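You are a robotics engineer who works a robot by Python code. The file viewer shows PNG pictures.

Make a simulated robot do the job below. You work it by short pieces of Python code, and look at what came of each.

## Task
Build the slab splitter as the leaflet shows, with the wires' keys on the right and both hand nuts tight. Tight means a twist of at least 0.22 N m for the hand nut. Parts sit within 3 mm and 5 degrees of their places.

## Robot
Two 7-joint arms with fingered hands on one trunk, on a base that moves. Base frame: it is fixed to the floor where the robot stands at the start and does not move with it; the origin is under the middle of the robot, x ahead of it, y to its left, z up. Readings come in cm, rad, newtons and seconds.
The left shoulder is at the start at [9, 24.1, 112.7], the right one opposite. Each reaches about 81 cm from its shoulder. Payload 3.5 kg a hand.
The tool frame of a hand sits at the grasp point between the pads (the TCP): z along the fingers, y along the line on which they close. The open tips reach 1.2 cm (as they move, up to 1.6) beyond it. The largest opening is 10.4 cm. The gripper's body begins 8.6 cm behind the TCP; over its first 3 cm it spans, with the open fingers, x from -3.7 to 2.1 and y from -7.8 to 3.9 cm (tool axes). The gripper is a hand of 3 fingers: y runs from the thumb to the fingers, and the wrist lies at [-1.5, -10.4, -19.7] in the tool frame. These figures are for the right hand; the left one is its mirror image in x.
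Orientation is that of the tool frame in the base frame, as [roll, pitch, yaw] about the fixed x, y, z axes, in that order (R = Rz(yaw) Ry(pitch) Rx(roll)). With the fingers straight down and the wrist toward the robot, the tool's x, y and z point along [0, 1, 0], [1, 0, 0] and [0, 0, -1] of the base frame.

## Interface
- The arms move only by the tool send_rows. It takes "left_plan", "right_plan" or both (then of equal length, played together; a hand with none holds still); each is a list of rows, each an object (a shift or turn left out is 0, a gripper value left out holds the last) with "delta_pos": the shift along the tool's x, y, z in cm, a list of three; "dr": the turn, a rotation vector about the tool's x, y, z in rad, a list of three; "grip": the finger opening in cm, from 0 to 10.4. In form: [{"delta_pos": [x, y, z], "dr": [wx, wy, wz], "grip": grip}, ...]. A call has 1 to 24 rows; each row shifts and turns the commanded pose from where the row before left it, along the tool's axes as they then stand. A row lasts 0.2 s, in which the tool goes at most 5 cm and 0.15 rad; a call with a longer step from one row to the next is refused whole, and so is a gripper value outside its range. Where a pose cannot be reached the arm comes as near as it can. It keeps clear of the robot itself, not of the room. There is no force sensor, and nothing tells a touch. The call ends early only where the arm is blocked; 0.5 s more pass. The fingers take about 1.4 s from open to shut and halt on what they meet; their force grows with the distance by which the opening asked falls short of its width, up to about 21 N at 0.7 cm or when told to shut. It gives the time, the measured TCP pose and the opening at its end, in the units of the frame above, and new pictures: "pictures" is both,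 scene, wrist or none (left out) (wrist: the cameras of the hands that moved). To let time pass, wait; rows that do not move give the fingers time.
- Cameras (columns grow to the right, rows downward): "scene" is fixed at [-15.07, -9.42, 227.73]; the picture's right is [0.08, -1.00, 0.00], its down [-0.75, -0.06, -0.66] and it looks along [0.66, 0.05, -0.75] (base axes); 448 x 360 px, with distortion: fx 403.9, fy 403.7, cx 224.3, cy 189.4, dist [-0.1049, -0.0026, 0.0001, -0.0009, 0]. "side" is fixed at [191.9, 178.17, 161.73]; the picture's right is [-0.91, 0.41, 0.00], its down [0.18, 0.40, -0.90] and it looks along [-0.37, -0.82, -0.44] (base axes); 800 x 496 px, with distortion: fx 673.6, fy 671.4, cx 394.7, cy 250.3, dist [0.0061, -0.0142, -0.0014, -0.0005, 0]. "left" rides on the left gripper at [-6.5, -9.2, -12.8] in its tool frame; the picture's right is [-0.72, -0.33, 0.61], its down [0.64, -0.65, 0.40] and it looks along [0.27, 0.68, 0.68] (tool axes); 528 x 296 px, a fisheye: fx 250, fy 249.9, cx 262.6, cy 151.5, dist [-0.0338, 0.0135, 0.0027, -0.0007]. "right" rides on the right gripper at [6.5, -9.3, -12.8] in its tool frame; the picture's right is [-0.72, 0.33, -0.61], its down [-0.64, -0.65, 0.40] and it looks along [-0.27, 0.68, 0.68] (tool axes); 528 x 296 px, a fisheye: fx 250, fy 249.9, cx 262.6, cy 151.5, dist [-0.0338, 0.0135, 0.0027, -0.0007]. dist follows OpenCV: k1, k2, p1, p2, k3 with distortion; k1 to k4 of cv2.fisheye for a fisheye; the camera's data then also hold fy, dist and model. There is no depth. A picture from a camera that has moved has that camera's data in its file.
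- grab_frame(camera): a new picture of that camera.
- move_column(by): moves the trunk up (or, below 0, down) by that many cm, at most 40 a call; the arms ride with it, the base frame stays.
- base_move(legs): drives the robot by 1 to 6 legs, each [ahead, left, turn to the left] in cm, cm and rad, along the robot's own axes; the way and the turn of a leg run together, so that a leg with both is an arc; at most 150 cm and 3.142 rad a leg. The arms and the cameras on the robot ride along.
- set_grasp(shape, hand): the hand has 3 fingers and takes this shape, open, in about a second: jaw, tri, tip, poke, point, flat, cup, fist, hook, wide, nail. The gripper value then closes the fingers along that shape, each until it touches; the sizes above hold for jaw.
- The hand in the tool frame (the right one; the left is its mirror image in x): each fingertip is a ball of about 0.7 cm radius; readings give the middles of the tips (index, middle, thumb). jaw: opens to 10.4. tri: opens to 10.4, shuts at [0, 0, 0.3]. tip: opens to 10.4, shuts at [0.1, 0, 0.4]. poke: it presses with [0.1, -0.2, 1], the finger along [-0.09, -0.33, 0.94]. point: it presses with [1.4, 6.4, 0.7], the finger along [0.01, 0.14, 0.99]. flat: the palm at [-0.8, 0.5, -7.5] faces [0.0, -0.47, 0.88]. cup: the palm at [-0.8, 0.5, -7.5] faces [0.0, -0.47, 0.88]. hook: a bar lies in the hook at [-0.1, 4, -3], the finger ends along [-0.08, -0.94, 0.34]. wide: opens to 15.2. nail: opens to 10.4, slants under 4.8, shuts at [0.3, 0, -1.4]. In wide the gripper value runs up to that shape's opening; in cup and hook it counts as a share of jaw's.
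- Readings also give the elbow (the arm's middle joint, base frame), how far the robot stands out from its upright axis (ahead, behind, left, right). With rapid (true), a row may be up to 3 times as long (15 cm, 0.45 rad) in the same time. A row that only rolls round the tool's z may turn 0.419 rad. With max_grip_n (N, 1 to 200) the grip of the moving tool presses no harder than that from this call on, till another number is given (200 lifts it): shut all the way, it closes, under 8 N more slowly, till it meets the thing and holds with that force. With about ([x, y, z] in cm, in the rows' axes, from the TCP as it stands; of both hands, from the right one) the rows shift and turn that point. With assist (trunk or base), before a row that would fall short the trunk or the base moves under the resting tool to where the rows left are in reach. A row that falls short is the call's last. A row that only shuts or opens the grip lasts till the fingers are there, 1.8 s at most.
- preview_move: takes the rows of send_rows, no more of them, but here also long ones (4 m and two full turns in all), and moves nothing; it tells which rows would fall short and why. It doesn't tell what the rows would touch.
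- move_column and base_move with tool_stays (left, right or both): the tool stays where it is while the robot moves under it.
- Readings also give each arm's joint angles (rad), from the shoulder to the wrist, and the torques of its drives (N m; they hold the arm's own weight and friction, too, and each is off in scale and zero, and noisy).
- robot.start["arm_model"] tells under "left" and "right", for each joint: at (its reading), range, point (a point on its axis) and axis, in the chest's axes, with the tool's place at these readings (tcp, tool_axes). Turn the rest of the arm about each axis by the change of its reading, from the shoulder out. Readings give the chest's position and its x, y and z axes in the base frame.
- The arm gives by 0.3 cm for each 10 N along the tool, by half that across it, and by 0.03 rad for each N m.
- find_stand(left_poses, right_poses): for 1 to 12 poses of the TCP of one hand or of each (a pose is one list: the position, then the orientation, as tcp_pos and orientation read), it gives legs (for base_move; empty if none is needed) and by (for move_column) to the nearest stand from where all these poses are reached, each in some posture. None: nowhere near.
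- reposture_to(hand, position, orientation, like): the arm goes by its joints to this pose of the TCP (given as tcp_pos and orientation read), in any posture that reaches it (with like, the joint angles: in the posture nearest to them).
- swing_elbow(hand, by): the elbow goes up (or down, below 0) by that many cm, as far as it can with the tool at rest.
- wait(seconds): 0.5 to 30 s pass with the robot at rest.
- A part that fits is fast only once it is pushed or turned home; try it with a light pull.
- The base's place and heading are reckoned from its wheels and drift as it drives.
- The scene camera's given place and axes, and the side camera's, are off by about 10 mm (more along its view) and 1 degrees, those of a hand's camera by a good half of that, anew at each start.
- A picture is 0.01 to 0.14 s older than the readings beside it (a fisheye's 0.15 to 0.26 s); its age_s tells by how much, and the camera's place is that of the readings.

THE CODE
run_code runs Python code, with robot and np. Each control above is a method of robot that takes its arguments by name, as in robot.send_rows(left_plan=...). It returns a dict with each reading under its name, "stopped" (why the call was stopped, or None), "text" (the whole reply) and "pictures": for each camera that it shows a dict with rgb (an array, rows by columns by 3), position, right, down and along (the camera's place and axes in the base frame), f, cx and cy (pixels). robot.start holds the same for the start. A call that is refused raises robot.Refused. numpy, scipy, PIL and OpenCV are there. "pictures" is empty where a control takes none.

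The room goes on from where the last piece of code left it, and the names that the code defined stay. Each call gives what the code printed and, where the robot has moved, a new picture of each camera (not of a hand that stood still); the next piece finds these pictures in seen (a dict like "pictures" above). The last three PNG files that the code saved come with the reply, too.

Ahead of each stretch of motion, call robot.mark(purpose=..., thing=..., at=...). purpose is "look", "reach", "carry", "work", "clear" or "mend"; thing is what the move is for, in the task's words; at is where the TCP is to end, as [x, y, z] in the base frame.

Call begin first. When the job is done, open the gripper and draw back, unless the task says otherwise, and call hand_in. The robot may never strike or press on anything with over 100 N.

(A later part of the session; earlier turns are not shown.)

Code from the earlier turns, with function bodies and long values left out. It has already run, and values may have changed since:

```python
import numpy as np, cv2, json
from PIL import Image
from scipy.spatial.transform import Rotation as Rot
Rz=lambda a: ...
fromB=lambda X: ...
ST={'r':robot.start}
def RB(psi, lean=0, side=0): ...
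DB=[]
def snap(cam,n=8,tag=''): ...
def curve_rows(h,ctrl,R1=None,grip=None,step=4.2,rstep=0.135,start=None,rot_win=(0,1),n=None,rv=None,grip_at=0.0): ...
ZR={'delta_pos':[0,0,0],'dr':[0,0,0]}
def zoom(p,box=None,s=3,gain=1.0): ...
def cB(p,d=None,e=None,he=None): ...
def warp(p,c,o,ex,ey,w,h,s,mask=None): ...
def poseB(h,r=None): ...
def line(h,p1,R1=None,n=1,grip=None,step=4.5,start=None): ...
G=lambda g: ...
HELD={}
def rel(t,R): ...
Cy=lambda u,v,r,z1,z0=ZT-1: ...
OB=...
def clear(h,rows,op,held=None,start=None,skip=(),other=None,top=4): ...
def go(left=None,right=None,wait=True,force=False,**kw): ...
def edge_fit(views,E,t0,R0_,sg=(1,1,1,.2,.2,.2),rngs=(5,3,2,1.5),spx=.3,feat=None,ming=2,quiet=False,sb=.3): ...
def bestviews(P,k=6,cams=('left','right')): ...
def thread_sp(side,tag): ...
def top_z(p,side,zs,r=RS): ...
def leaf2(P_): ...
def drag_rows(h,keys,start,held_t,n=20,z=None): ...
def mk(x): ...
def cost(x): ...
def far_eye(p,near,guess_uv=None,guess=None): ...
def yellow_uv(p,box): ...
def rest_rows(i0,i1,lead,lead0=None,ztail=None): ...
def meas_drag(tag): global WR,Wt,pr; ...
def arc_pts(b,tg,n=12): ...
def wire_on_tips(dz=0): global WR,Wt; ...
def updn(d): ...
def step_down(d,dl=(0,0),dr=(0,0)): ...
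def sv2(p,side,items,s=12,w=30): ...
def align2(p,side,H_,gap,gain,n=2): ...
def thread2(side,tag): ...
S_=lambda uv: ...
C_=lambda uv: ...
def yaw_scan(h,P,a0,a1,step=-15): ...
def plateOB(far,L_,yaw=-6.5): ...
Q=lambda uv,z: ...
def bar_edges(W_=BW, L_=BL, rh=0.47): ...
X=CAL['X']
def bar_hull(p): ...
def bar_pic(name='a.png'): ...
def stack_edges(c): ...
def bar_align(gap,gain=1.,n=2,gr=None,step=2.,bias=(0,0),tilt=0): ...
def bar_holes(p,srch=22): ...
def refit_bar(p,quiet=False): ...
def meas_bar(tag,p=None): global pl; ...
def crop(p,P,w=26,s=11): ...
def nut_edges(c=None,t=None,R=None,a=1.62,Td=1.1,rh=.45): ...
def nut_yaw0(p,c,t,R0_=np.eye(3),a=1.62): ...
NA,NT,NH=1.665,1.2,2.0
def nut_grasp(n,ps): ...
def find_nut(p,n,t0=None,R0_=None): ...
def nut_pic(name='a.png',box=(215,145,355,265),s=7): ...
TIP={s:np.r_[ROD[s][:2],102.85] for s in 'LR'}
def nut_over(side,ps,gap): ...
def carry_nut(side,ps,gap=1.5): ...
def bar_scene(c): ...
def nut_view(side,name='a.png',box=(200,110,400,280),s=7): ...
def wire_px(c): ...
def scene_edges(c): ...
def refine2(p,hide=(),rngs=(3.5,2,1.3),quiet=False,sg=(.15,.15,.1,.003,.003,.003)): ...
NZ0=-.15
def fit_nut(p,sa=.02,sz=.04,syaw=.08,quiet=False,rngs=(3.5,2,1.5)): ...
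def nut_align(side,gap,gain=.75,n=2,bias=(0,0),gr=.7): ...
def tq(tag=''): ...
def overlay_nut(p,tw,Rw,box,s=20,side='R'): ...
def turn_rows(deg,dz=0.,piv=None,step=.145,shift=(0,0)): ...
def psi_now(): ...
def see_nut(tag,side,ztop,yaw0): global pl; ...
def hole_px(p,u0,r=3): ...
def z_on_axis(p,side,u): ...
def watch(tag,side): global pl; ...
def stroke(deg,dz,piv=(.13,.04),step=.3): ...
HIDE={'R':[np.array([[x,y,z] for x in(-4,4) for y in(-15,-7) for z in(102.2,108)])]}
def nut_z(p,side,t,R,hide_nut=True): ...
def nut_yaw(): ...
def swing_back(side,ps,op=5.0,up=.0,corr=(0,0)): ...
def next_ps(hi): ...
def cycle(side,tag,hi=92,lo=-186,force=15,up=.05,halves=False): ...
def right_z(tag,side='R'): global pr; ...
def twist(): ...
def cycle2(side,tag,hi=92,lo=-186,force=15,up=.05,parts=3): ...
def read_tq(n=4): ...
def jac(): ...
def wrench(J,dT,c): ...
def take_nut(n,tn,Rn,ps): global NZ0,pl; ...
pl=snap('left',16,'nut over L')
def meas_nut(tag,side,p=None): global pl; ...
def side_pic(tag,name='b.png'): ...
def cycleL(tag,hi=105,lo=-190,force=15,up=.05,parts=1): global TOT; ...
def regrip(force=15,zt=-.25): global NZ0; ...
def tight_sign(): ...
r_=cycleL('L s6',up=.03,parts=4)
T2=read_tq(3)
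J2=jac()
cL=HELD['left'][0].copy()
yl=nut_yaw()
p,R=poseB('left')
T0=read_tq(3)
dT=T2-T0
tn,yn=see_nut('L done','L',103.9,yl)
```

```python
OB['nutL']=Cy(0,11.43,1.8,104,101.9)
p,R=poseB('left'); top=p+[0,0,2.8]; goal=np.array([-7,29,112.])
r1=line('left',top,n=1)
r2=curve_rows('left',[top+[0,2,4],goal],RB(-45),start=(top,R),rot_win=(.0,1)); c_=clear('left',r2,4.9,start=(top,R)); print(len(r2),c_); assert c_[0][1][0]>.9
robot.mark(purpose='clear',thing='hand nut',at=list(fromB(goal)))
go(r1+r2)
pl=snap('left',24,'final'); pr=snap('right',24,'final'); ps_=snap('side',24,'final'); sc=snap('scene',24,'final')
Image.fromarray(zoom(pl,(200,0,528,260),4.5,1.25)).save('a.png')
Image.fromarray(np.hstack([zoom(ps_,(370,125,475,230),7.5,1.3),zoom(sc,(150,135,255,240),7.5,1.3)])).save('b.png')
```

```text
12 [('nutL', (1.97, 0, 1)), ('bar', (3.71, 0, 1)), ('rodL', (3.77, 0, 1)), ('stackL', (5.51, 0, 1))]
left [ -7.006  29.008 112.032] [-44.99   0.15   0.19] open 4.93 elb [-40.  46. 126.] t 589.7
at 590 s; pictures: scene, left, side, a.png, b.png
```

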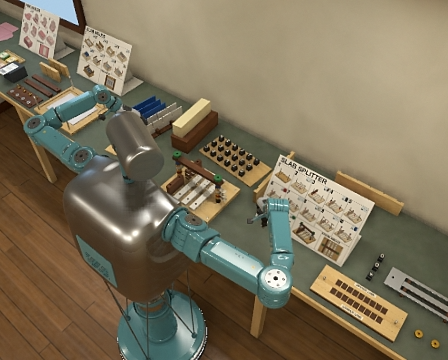

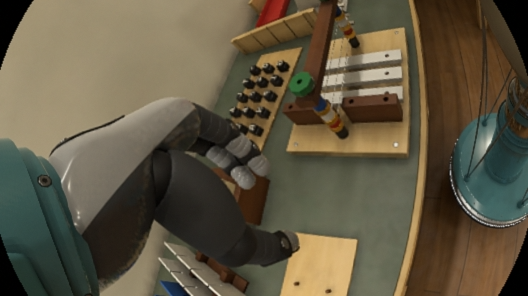

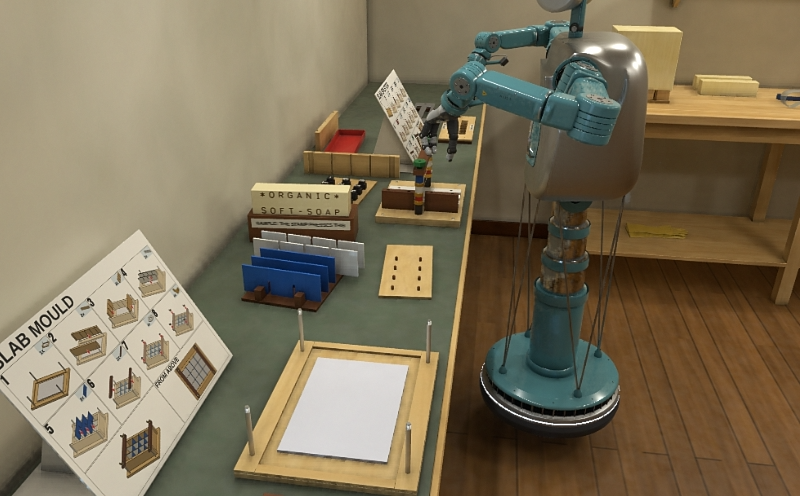

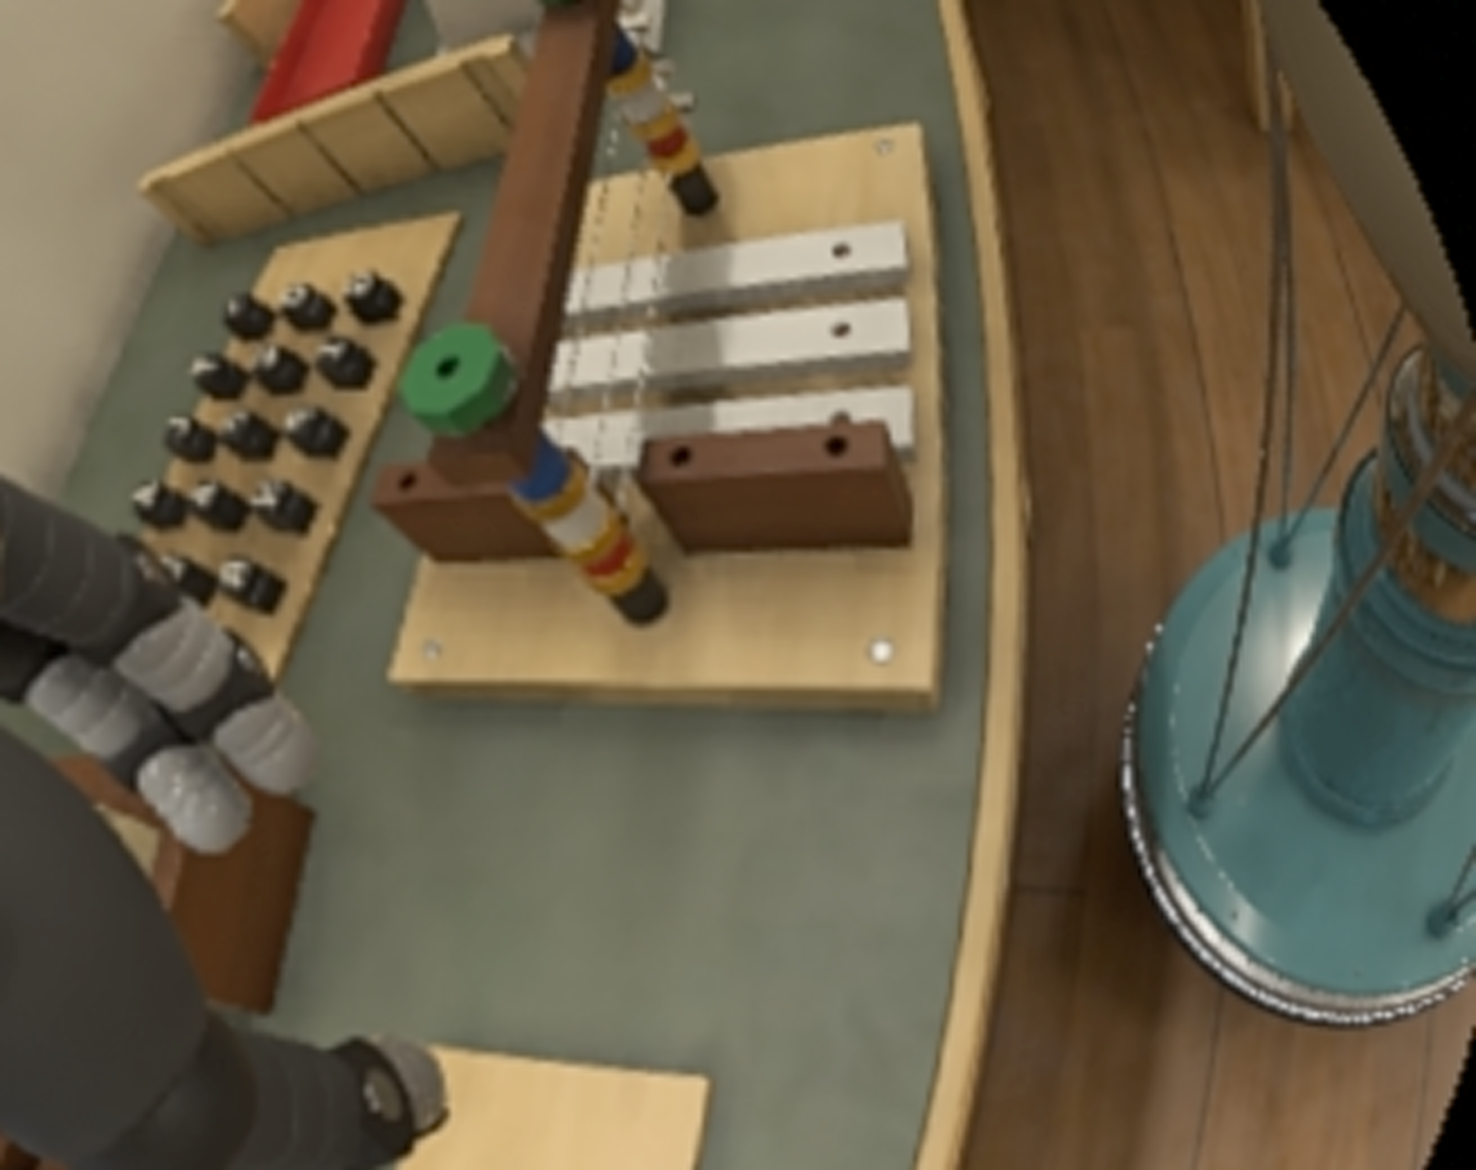

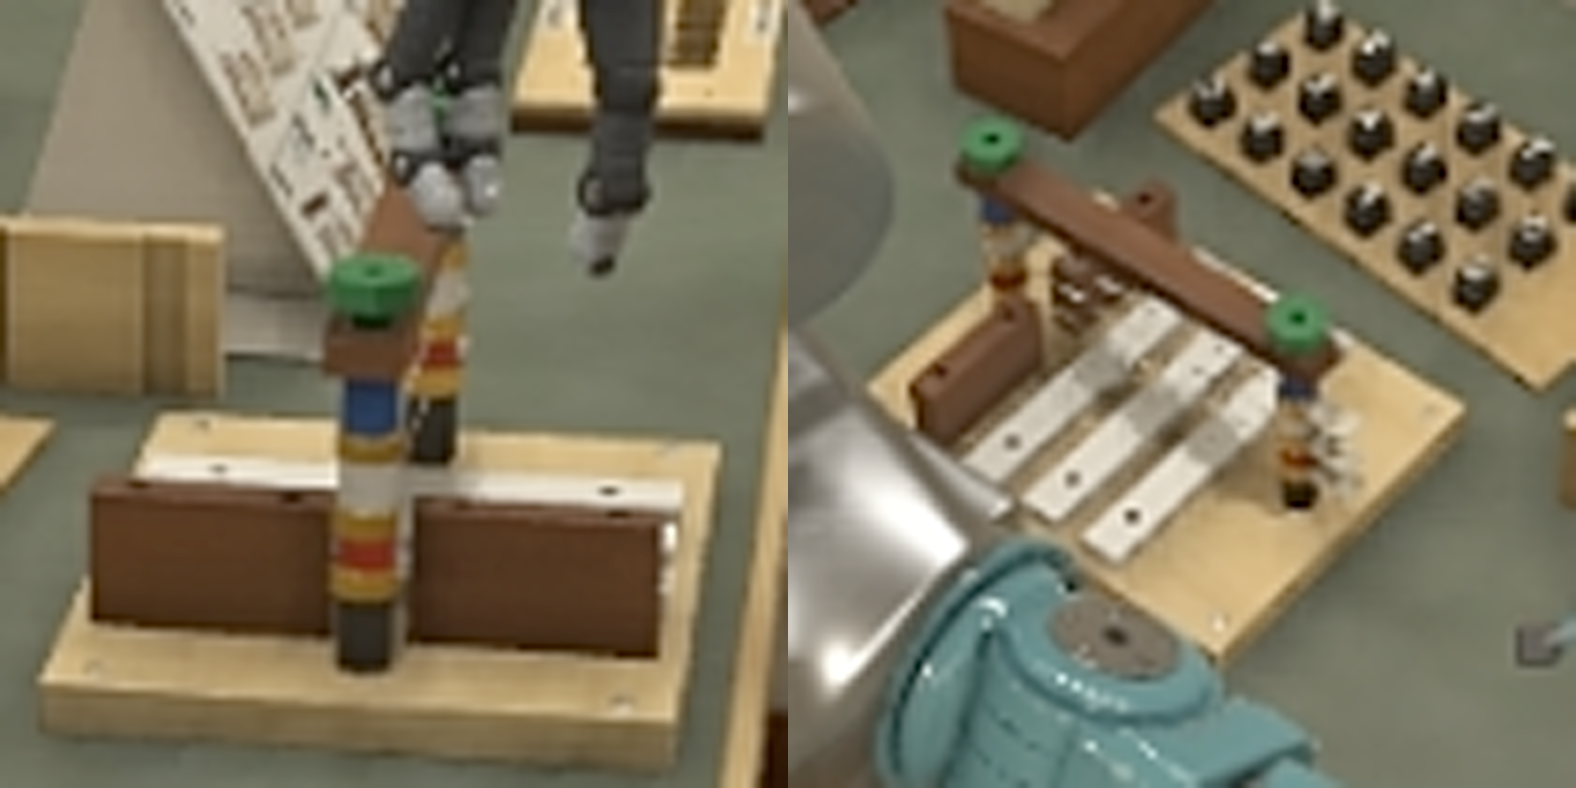

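```python
s0=robot.start['pictures']; print(list(s0))
def diff(a,b,s):
    a=a.astype(np.float32); b=b.astype(np.float32); b=b*(a.mean((0,1))/b.mean((0,1))); d=np.abs(cv2.GaussianBlur(a-b,(0,0),.8)).max(2); o=(b*.6).clip(0,255); o[d>28]=[255,0,0]; return cv2.resize(o.astype(np.uint8),None,fx=s,fy=s,interpolation=cv2.INTER_NEAREST)
Image.fromarray(diff(s0['side']['rgb'],ps_['rgb'],1.9)).save('a.png')
Image.fromarray(diff(s0['scene']['rgb'],sc['rgb'],3)).save('b.png')
print(X['leaf_TL'],X['leaf_TR'],X['leaf_BL'],X['leaf_BR'])
for q in (.2,.5,.8):
    P=X['leaf_BL']*(1-q)+X['leaf_BR']*q; P=P+.22*(X['leaf_TL']-X['leaf_BL']); print(q,bestviews(P,k=4))
```

```text
['scene', 'right', 'left', 'side']
[ 19.55  -28.533 112.385] [ 19.904 -70.515 112.447] [  4.51  -28.69   86.612] [  4.789 -70.521  86.635]
0.2 [(np.float64(21.1), 12, 'left', 'A hover', array([278.,  83.])), (np.float64(21.1), 14, 'left', 'A low', array([297.,  11.])), (np.float64(22.4), 18, 'left', 'A lifted', array([309.,  25.])), (np.float64(27.0), 80, 'right', 'A hover', array([252.,   8.]))]
0.5 [(np.float64(30.0), 44, 'right', 'fA grip', array([296.,  34.])), (np.float64(30.2), 43, 'right', 'fA low', array([296.,  34.])), (np.float64(31.7), 6, 'left', 'leaflet', array([388., 124.])), (np.float64(31.7), 10, 'left', 'leaflet b', array([388., 124.]))]
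0.8 [(np.float64(35.0), 6, 'left', 'leaflet', array([462.,  75.])), (np.float64(35.0), 10, 'left', 'leaflet b', array([462.,  75.])), (np.float64(36.1), 7, 'right', 'slatB hi', array([167.,  63.])), (np.float64(36.2), 11, 'right', 'slatB hi b', array([169.,  63.]))]
at 590 s; pictures: a.png, b.png
```

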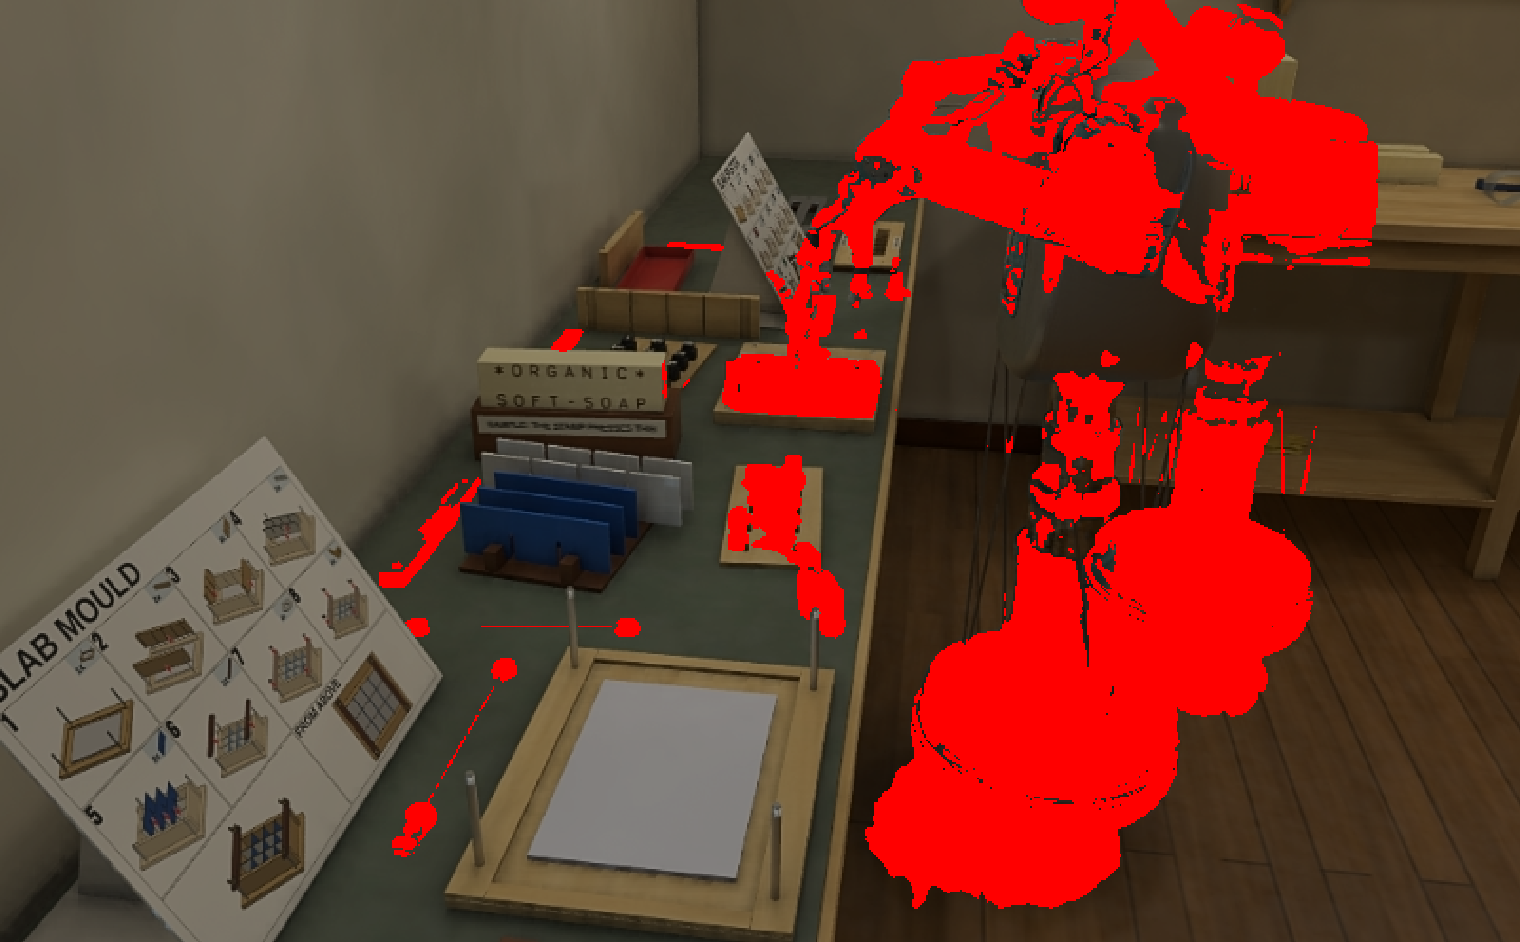

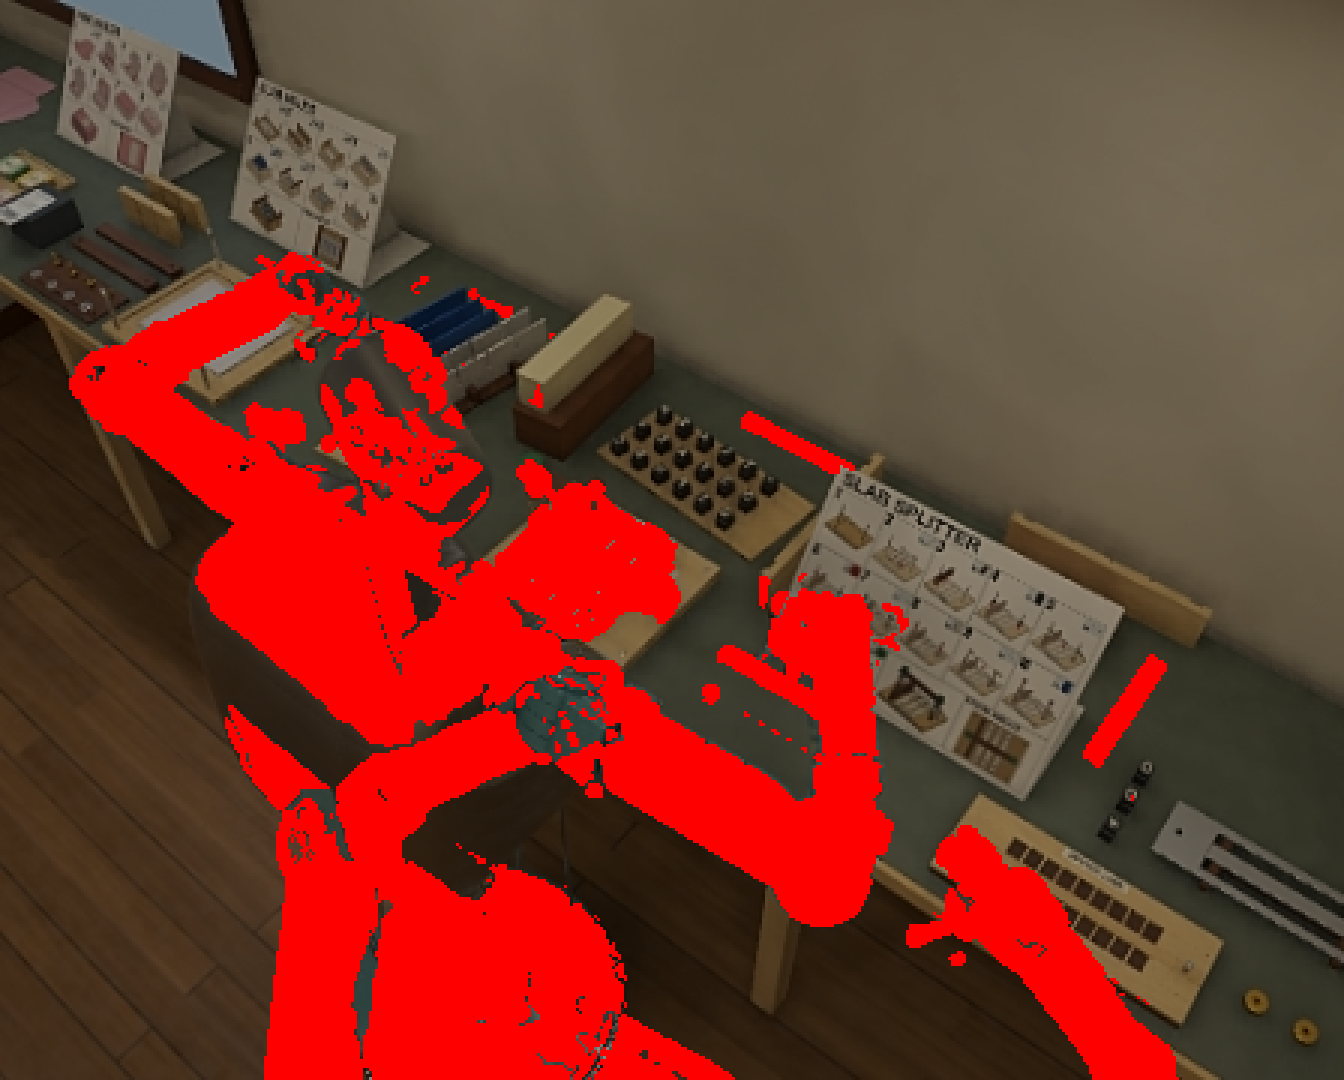

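```python
ex=X['leaf_TR']-X['leaf_TL']; W_=np.linalg.norm(ex); ex/=W_; ey=X['leaf_BL']-X['leaf_TL']; Hh=np.linalg.norm(ey); ey/=Hh
im,m=warp(DB[10],cB(DB[10]),X['leaf_TL'],ex,ey,W_,Hh,34); Image.fromarray((255*(np.clip(im,0,255)/255.)**(1/1.15)).astype(np.uint8)).save('a.png')
Image.fromarray(zoom(pr,(120,0,270,110),9,1.4)).save('b.png')
Image.fromarray(np.hstack([zoom({'rgb':s0['scene']['rgb']},(165,90,230,160),10,1.2),zoom(sc,(165,90,230,160),10,1.2)])).save('c.png')
refine2(pr,rngs=(2.5,1.5,1.2),hide=HIDE['R']); c=cB(pr); tw=np.r_[TIP['R'][:2],103.9]
for y in(-99.7,-110,-90):
    t,R=edge_fit([(pr,c,np.ones((296,528),np.uint8))],nut_edges(c,tw,Rz(np.radians(y)),NA,NT,.42),tw,Rz(np.radians(y)),sg=(.05,.05,.2,.004,.004,.3),rngs=(2,1.5,1.2),quiet=True); print(y,t,Rot.from_matrix(R).as_euler('xyz',degrees=True)[2].round(1),np.median(np.abs(edge_fit.r)).round(2))
```

```text
refine 313 n 156 med 0.13 [-0.118  0.012  0.056 -0.002  0.001  0.001] sd [0.078 0.059 0.063]
-99.7 [ -0.016 -11.553 103.936] -101.1 0.14
-110 [ -0.025 -11.559 103.937] -102.5 0.15
-90 [ -0.008 -11.572 103.934] -97.0 0.15
at 590 s; pictures: a.png, b.png, c.png
```

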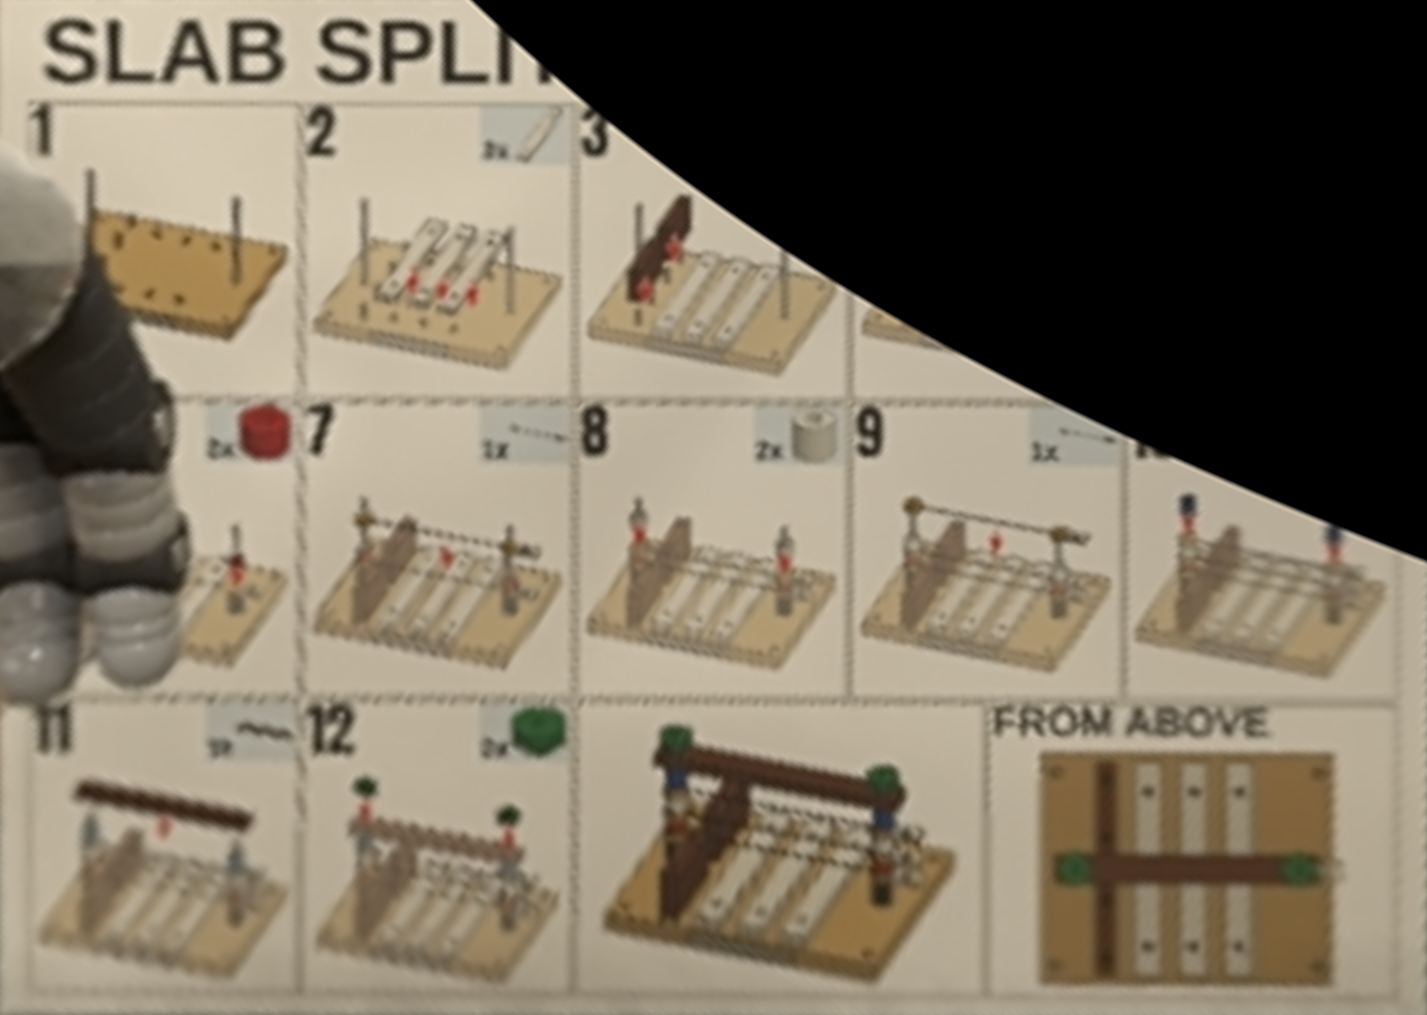

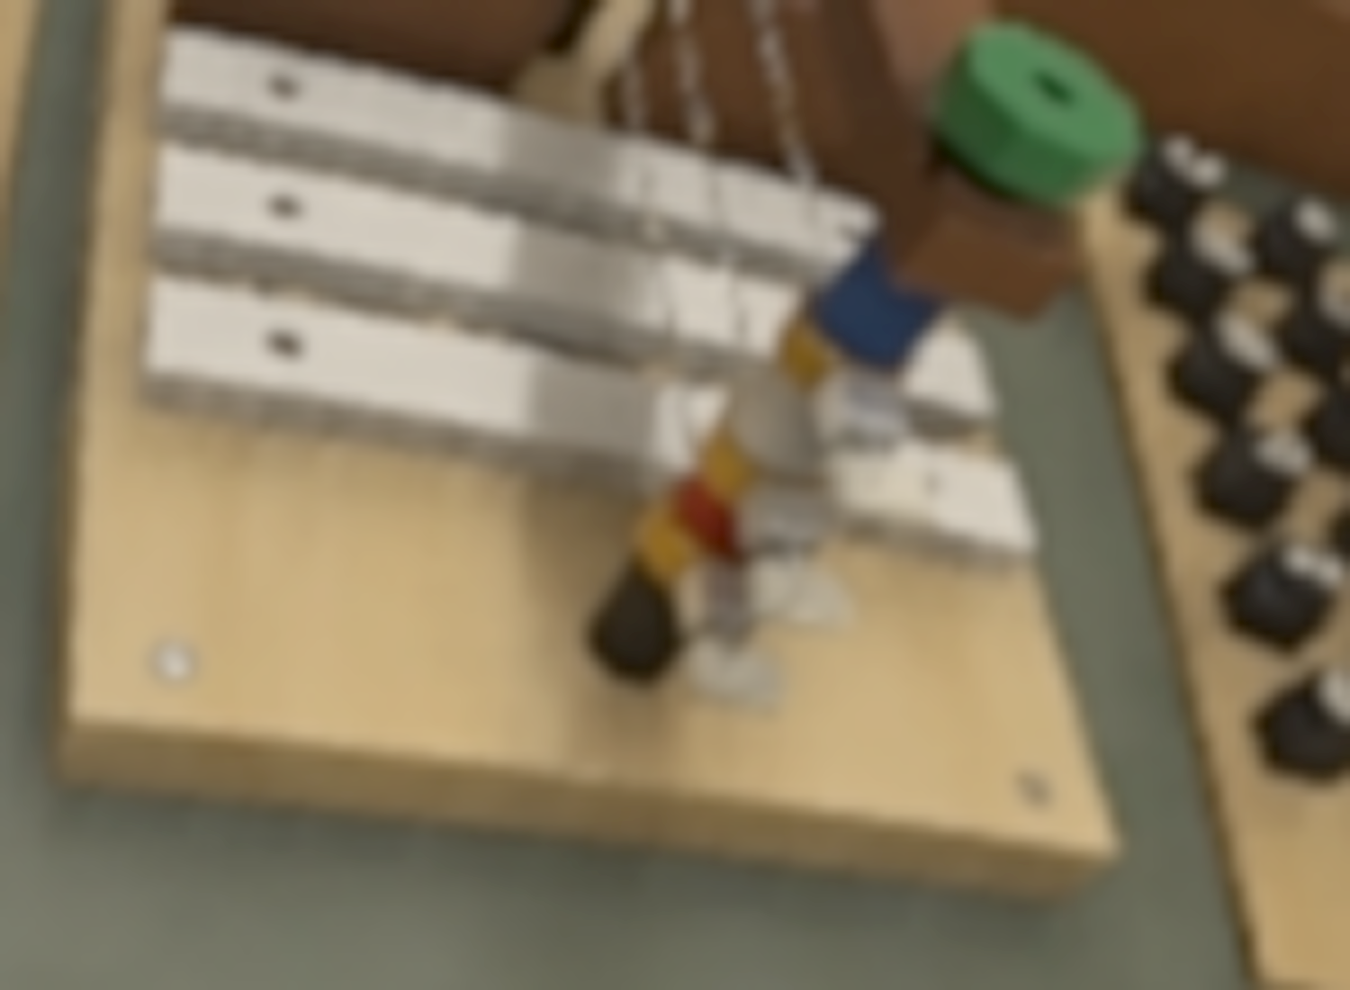

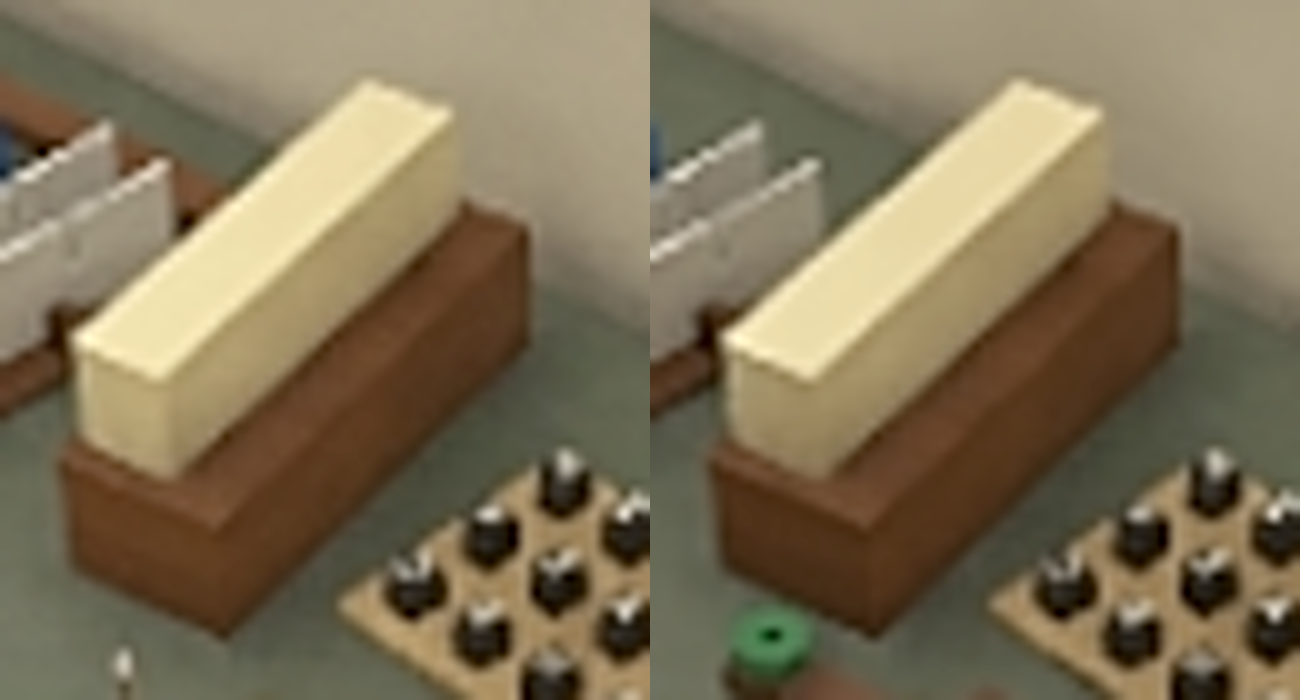

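Request:
hand_in()

```text
Handed in.
```

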